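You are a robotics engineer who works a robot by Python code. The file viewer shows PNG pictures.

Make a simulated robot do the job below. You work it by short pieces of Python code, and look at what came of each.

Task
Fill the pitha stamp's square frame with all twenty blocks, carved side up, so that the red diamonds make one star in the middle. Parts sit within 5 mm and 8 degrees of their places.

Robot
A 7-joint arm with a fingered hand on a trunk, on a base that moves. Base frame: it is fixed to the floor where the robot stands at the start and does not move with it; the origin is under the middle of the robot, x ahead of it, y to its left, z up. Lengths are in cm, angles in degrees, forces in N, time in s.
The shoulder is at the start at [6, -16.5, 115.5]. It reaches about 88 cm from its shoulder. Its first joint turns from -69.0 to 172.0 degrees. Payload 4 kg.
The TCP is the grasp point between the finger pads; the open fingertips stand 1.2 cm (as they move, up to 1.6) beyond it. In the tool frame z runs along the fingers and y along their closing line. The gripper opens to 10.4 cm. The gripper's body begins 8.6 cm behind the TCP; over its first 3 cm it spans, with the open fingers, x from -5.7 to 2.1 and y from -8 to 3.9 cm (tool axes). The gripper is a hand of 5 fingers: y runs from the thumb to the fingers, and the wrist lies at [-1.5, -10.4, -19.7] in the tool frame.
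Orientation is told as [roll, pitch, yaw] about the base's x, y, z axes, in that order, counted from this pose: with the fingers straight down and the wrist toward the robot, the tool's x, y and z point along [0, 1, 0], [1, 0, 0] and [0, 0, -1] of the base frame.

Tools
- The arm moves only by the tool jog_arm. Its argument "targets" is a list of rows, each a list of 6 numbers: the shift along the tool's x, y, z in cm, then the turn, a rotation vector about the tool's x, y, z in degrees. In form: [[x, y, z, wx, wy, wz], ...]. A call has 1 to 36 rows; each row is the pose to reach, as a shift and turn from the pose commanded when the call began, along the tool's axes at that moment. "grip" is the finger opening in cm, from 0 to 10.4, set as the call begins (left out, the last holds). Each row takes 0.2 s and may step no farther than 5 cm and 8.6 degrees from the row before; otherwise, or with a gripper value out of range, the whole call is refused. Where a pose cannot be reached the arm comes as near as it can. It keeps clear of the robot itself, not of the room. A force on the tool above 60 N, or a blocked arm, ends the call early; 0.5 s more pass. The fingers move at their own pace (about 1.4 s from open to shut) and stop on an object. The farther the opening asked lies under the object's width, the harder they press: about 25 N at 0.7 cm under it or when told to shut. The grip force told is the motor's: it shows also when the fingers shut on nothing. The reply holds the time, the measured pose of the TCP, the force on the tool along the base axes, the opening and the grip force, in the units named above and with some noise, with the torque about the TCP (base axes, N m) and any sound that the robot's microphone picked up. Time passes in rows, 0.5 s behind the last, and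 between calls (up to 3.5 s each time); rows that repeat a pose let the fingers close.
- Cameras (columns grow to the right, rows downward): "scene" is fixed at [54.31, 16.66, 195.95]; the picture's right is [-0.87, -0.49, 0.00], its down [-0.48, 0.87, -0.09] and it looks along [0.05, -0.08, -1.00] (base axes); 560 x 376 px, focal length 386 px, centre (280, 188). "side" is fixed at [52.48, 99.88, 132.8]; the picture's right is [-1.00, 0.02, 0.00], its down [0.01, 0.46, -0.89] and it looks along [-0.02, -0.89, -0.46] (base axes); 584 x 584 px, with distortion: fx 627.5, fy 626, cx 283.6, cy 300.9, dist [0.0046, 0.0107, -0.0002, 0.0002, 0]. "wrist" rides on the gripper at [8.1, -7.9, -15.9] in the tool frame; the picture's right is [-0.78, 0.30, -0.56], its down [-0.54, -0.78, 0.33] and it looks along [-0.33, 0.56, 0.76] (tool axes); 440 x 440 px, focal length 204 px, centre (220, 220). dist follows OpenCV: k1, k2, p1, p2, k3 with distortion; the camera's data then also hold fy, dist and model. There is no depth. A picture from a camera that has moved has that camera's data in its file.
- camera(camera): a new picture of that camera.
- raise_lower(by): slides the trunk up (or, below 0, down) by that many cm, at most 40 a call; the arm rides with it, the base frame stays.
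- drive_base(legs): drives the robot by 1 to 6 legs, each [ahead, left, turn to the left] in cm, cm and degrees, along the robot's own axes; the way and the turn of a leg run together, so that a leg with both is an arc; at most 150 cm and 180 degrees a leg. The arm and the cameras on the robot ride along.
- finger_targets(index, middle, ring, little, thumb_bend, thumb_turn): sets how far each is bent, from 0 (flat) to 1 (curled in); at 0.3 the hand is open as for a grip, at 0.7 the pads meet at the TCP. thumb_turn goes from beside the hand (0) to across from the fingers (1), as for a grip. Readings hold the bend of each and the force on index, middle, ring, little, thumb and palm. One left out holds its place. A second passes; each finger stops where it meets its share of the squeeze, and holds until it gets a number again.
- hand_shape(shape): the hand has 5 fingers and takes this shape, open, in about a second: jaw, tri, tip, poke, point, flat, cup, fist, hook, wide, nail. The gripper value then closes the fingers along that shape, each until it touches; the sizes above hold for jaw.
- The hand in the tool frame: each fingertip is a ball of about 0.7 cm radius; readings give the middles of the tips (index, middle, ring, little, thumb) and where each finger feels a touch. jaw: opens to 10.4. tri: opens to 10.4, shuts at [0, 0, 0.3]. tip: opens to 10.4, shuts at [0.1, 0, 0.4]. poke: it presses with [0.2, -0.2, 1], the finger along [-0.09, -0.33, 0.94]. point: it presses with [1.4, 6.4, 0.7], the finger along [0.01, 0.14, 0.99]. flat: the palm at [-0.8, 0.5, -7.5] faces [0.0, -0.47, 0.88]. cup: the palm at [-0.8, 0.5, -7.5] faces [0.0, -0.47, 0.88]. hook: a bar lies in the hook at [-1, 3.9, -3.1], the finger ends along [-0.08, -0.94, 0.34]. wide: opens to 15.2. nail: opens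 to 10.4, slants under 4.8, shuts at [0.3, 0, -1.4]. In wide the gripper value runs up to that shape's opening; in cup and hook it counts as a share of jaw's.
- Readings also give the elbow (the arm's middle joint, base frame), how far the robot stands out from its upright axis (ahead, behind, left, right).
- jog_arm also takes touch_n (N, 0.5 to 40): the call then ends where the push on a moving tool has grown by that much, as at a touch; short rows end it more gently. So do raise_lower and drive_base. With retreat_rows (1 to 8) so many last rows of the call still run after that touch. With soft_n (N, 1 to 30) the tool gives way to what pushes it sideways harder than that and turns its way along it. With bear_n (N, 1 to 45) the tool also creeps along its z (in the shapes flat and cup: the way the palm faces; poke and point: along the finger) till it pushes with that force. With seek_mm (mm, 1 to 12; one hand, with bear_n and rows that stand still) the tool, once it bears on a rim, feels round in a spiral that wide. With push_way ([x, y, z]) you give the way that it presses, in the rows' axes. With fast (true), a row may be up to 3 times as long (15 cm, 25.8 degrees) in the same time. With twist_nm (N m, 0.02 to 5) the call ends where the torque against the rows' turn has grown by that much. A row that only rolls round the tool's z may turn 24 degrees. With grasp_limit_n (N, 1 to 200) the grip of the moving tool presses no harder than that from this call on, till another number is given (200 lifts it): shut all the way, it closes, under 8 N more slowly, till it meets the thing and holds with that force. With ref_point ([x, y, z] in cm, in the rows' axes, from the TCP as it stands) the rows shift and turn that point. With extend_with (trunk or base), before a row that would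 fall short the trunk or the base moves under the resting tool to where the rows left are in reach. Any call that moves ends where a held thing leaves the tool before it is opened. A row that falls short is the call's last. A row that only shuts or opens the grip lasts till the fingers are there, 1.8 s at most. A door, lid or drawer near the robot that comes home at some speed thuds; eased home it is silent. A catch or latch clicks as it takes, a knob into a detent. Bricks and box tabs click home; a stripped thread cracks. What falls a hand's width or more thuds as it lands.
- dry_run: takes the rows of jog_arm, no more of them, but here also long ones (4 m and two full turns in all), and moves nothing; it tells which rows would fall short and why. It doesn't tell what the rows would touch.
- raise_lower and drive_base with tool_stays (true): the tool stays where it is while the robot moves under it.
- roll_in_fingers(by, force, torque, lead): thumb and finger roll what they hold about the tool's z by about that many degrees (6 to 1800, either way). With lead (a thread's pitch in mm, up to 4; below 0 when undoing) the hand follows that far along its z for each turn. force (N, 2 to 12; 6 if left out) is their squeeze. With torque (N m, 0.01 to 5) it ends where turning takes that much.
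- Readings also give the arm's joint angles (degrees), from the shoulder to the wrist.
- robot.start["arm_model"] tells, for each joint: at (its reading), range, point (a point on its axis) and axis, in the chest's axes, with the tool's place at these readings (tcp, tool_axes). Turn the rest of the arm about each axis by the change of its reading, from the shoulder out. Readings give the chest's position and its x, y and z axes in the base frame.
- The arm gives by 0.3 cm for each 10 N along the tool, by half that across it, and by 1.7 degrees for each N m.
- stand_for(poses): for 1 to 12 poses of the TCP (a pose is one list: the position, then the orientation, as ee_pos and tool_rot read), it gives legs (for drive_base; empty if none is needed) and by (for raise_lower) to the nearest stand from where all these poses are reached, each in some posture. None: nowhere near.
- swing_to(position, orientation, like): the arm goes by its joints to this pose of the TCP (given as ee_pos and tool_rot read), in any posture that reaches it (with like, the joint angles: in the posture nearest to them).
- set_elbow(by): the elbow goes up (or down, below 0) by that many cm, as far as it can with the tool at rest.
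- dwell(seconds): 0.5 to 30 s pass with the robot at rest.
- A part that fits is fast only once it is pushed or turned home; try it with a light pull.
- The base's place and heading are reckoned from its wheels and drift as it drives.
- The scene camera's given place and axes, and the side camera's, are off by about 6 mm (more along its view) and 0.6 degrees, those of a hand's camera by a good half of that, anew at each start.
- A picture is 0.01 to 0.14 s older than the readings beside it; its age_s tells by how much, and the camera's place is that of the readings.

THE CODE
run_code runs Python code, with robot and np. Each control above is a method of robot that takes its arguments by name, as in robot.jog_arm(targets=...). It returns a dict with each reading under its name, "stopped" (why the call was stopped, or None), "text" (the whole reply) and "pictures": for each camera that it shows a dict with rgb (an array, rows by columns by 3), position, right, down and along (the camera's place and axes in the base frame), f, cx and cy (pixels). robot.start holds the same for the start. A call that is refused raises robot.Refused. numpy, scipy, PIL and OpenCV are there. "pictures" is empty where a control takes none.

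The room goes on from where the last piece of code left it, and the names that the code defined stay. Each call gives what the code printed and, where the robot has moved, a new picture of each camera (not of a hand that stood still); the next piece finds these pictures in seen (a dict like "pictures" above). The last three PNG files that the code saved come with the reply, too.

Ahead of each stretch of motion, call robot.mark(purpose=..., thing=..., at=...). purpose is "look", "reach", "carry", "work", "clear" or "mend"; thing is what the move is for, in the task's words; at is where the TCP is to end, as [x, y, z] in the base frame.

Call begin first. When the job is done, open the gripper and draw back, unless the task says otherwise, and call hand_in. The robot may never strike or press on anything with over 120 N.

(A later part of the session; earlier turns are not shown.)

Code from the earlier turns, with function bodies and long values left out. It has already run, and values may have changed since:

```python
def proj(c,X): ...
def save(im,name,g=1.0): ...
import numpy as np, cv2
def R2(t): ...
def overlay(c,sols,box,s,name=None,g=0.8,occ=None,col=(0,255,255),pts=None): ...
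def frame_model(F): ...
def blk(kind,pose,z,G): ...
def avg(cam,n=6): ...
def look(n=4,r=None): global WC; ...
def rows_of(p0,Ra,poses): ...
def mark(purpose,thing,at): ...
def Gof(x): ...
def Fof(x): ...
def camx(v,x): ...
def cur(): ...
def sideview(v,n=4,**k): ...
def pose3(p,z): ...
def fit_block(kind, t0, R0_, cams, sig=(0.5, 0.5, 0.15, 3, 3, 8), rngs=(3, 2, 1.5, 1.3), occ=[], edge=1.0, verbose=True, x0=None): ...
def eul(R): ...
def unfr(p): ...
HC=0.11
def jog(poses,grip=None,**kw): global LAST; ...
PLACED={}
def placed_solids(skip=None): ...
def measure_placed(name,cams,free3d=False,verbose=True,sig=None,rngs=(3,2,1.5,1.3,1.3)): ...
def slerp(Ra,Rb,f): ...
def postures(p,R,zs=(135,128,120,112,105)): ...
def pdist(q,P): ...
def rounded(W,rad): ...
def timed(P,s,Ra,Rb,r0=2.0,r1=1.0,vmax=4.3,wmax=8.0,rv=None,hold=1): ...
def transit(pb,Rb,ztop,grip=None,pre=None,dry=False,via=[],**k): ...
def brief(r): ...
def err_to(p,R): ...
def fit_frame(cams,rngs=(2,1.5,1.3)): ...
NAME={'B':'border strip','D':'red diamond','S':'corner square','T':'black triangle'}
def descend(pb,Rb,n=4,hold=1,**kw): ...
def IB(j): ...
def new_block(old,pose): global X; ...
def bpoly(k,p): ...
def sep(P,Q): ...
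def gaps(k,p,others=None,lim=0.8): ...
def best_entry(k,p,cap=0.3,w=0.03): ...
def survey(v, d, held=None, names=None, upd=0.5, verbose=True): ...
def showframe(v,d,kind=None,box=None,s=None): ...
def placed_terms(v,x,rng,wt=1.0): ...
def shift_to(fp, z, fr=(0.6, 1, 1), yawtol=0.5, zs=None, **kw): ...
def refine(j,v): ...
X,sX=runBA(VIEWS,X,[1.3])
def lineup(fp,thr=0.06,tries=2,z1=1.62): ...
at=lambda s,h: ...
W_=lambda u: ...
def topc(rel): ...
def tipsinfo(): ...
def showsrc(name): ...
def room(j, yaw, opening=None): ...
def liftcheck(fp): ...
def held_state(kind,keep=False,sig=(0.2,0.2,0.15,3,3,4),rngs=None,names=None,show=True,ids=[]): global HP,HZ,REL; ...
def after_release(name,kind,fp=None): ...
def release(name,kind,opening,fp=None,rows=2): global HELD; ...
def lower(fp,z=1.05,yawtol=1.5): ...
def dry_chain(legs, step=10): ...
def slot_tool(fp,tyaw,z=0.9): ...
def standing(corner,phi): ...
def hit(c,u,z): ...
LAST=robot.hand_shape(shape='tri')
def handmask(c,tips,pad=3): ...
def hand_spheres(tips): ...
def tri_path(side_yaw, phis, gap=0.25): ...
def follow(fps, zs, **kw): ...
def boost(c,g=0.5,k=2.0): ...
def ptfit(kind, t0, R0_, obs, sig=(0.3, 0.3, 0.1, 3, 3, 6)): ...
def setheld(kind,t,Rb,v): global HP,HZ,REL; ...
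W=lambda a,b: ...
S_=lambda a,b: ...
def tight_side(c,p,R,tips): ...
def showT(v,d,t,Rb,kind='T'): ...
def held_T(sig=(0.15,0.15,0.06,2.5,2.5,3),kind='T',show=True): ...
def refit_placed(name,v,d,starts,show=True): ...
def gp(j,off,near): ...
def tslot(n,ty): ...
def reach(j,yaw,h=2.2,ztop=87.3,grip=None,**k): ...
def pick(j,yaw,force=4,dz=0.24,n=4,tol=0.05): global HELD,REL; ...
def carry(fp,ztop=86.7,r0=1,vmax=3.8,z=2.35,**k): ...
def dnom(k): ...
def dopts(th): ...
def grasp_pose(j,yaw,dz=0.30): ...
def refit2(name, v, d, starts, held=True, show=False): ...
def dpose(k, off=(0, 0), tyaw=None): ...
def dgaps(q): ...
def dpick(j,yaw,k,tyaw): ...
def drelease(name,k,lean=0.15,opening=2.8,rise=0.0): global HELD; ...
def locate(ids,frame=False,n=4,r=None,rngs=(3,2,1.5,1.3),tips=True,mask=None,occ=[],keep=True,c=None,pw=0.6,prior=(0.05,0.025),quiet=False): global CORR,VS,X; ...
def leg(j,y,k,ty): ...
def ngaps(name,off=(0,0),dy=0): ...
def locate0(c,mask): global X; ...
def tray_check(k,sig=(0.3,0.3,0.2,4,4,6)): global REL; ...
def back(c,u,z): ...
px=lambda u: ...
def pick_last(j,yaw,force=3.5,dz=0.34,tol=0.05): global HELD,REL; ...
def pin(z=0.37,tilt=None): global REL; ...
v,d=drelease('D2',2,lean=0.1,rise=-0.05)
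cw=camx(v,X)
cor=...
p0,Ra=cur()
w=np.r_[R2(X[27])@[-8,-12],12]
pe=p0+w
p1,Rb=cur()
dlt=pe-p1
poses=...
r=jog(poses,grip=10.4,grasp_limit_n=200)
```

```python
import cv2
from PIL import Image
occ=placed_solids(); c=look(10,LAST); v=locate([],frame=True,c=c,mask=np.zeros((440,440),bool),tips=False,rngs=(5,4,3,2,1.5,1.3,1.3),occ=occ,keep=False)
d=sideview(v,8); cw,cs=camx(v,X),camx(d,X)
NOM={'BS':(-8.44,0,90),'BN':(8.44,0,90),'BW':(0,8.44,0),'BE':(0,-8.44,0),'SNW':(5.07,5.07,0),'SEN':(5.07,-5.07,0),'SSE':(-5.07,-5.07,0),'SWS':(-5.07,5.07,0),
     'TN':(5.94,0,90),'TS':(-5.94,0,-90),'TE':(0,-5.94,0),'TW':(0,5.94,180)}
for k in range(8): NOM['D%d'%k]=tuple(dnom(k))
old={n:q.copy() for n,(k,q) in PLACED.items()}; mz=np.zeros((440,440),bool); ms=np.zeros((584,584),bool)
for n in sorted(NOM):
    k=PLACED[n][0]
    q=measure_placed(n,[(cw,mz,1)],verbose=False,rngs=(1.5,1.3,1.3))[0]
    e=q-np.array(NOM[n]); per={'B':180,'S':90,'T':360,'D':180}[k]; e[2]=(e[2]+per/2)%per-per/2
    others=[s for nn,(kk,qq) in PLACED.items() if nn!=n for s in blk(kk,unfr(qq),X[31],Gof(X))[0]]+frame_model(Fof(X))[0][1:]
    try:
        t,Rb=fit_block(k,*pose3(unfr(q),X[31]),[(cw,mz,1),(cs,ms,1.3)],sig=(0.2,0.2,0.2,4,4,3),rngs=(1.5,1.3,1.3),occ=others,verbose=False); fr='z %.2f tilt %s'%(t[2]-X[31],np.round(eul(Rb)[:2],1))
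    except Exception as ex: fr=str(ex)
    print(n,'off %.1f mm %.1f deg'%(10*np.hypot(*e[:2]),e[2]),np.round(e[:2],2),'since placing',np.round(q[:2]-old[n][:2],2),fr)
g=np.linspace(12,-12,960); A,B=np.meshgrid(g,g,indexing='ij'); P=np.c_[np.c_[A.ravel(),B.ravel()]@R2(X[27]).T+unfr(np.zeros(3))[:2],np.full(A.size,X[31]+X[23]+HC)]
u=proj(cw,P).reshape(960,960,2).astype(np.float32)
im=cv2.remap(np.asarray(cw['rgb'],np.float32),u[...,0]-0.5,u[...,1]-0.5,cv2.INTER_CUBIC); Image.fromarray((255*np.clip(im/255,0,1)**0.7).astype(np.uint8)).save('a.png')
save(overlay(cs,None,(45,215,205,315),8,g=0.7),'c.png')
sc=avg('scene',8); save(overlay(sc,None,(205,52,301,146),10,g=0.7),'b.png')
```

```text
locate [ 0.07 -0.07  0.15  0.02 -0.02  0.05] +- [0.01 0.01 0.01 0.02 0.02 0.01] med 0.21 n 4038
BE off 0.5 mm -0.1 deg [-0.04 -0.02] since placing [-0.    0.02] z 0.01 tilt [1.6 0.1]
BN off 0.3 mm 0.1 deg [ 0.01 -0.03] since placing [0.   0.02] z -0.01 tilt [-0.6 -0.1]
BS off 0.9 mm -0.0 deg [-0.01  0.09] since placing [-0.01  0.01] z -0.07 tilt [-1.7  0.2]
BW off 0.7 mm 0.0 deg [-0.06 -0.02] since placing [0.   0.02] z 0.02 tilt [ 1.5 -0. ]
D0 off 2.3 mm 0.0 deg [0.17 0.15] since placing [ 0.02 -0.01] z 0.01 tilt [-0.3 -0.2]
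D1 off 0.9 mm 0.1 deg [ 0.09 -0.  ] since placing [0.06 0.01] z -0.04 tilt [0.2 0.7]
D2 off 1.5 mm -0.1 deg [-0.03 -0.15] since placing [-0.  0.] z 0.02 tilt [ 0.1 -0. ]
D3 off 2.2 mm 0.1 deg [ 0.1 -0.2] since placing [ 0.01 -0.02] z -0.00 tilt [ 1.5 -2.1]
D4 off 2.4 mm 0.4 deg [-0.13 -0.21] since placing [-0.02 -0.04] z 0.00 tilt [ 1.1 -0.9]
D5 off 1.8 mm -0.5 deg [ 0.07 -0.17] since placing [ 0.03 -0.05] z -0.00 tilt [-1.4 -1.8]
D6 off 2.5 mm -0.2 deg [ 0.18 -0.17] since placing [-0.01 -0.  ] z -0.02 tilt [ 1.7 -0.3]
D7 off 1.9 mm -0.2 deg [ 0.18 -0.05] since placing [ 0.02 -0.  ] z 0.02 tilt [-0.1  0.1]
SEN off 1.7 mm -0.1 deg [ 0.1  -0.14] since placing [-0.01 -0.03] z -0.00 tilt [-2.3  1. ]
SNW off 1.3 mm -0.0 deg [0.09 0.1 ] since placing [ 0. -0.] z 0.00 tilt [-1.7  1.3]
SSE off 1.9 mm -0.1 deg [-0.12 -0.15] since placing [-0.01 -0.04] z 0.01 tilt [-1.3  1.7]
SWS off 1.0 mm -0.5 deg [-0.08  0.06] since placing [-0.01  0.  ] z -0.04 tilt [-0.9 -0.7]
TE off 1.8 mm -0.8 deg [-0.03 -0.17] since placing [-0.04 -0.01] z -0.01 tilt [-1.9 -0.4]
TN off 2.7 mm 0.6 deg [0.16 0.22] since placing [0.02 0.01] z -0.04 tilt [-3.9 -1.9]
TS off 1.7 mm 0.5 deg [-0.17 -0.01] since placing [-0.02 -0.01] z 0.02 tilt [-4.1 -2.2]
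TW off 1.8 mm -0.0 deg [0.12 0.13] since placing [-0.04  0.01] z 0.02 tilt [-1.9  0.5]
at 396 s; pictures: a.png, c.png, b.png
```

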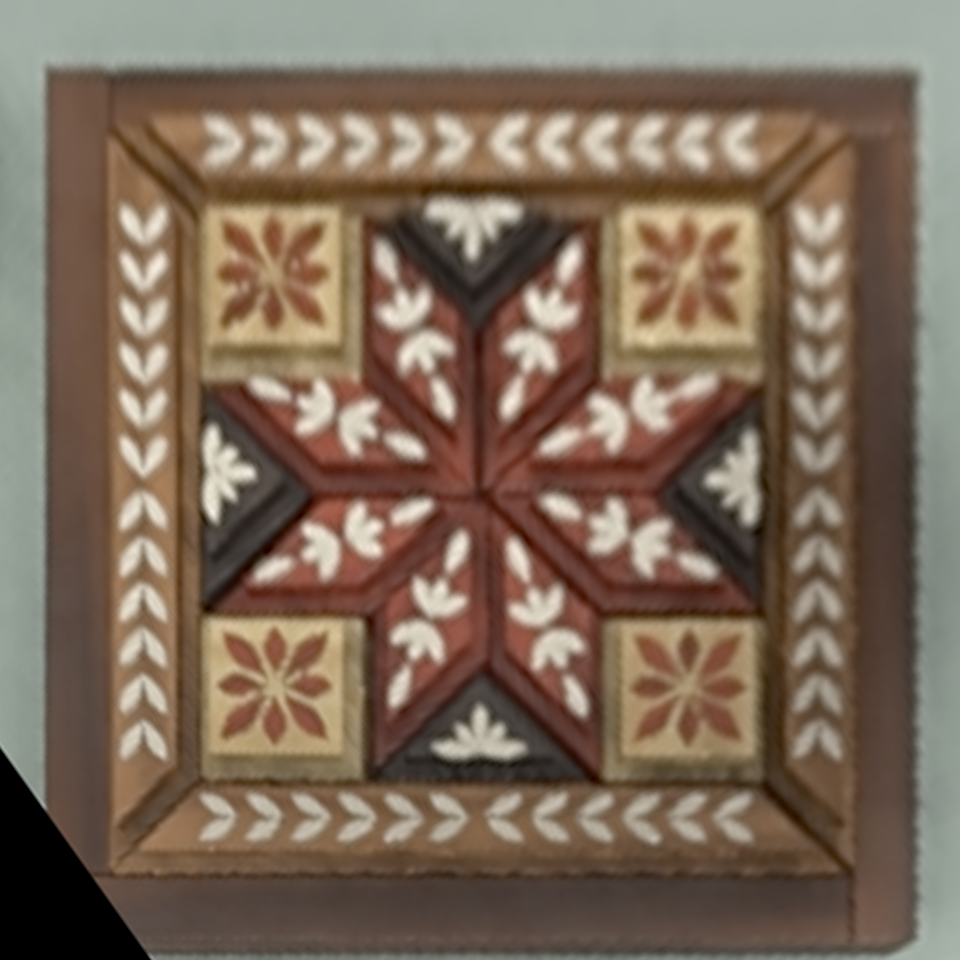

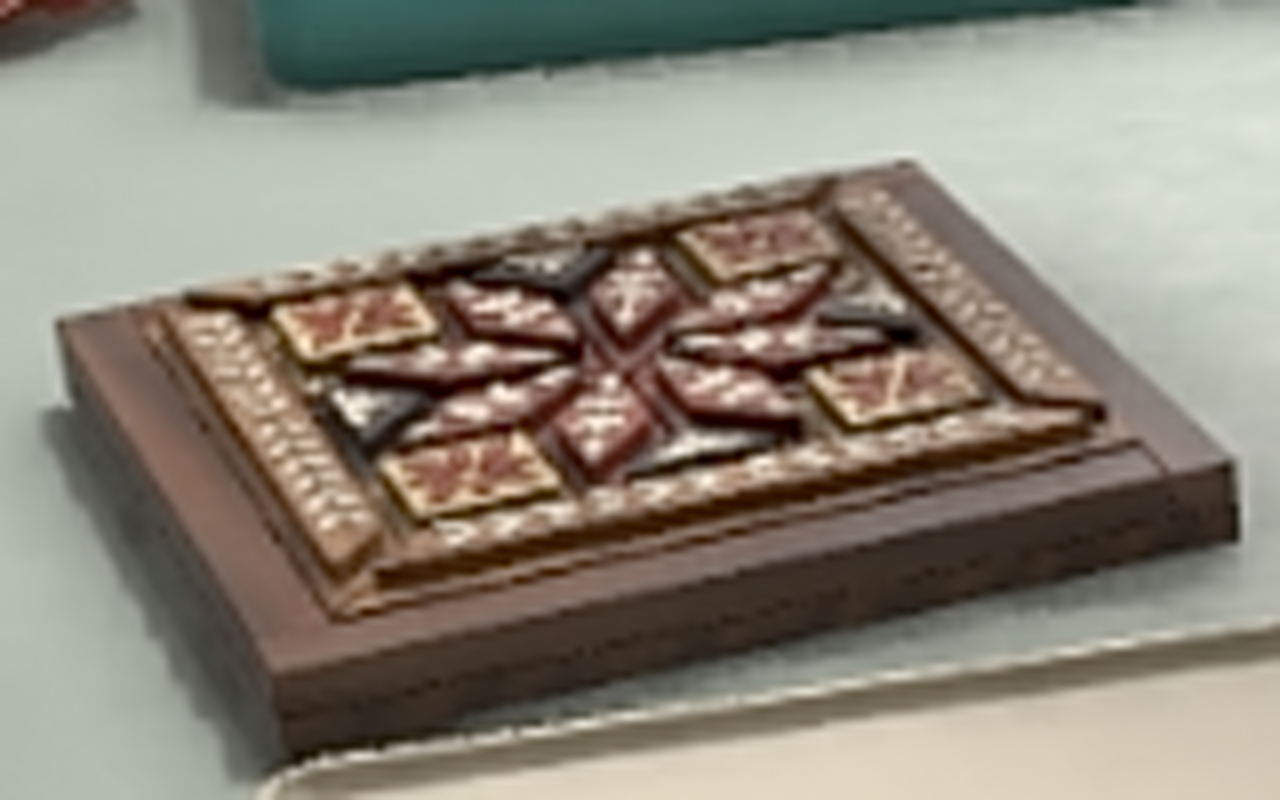

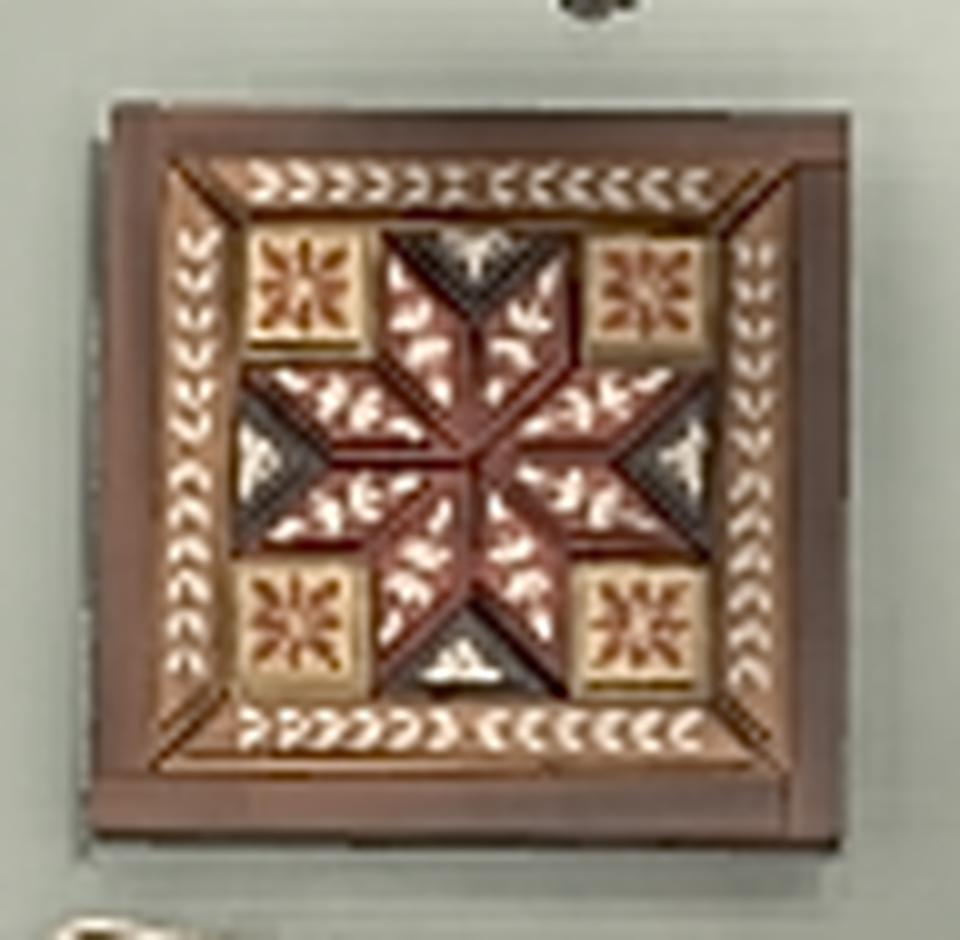

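```python
s0=robot.start['pictures']
a=np.hstack([s0['scene']['rgb'],np.clip(sc['rgb'],0,255).astype(np.uint8)]); Image.fromarray(a).save('a.png')
b=np.hstack([s0['side']['rgb'],np.clip(cs['rgb'],0,255).astype(np.uint8)]); Image.fromarray(b).save('b.png')
```

```text
at 396 s; pictures: a.png, b.png
```

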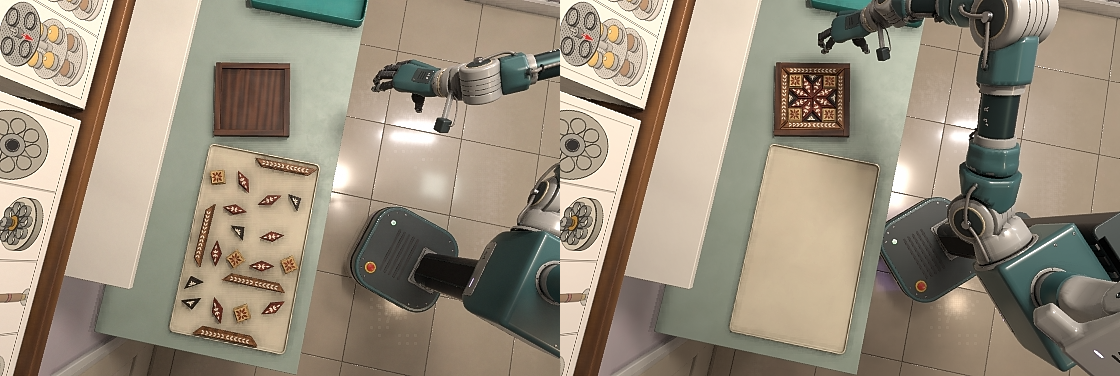

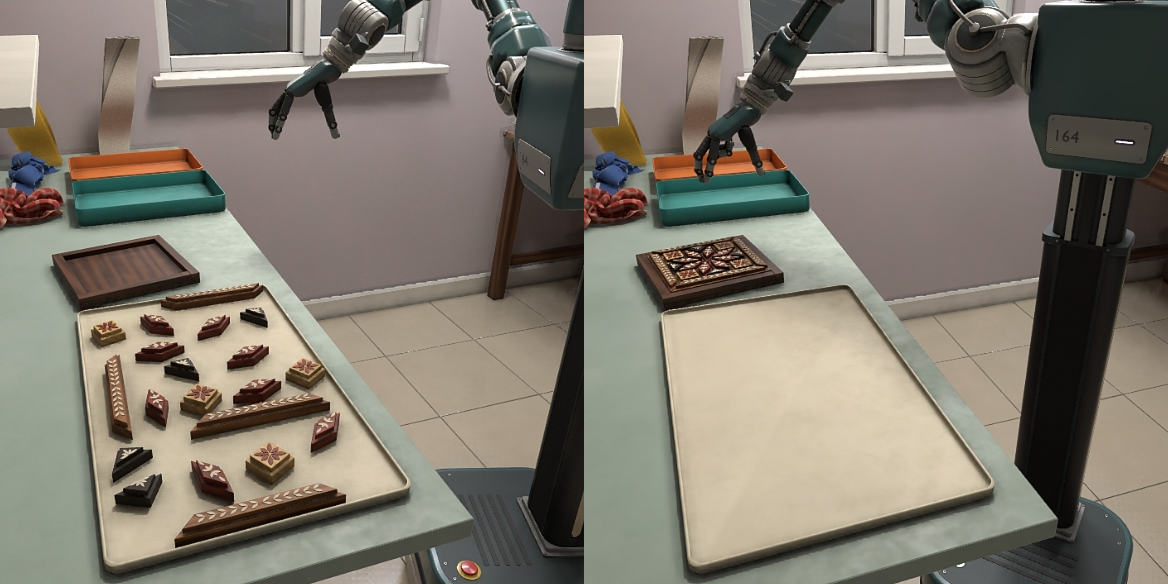

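Request:
hand_in()

```text
Handed in.
```

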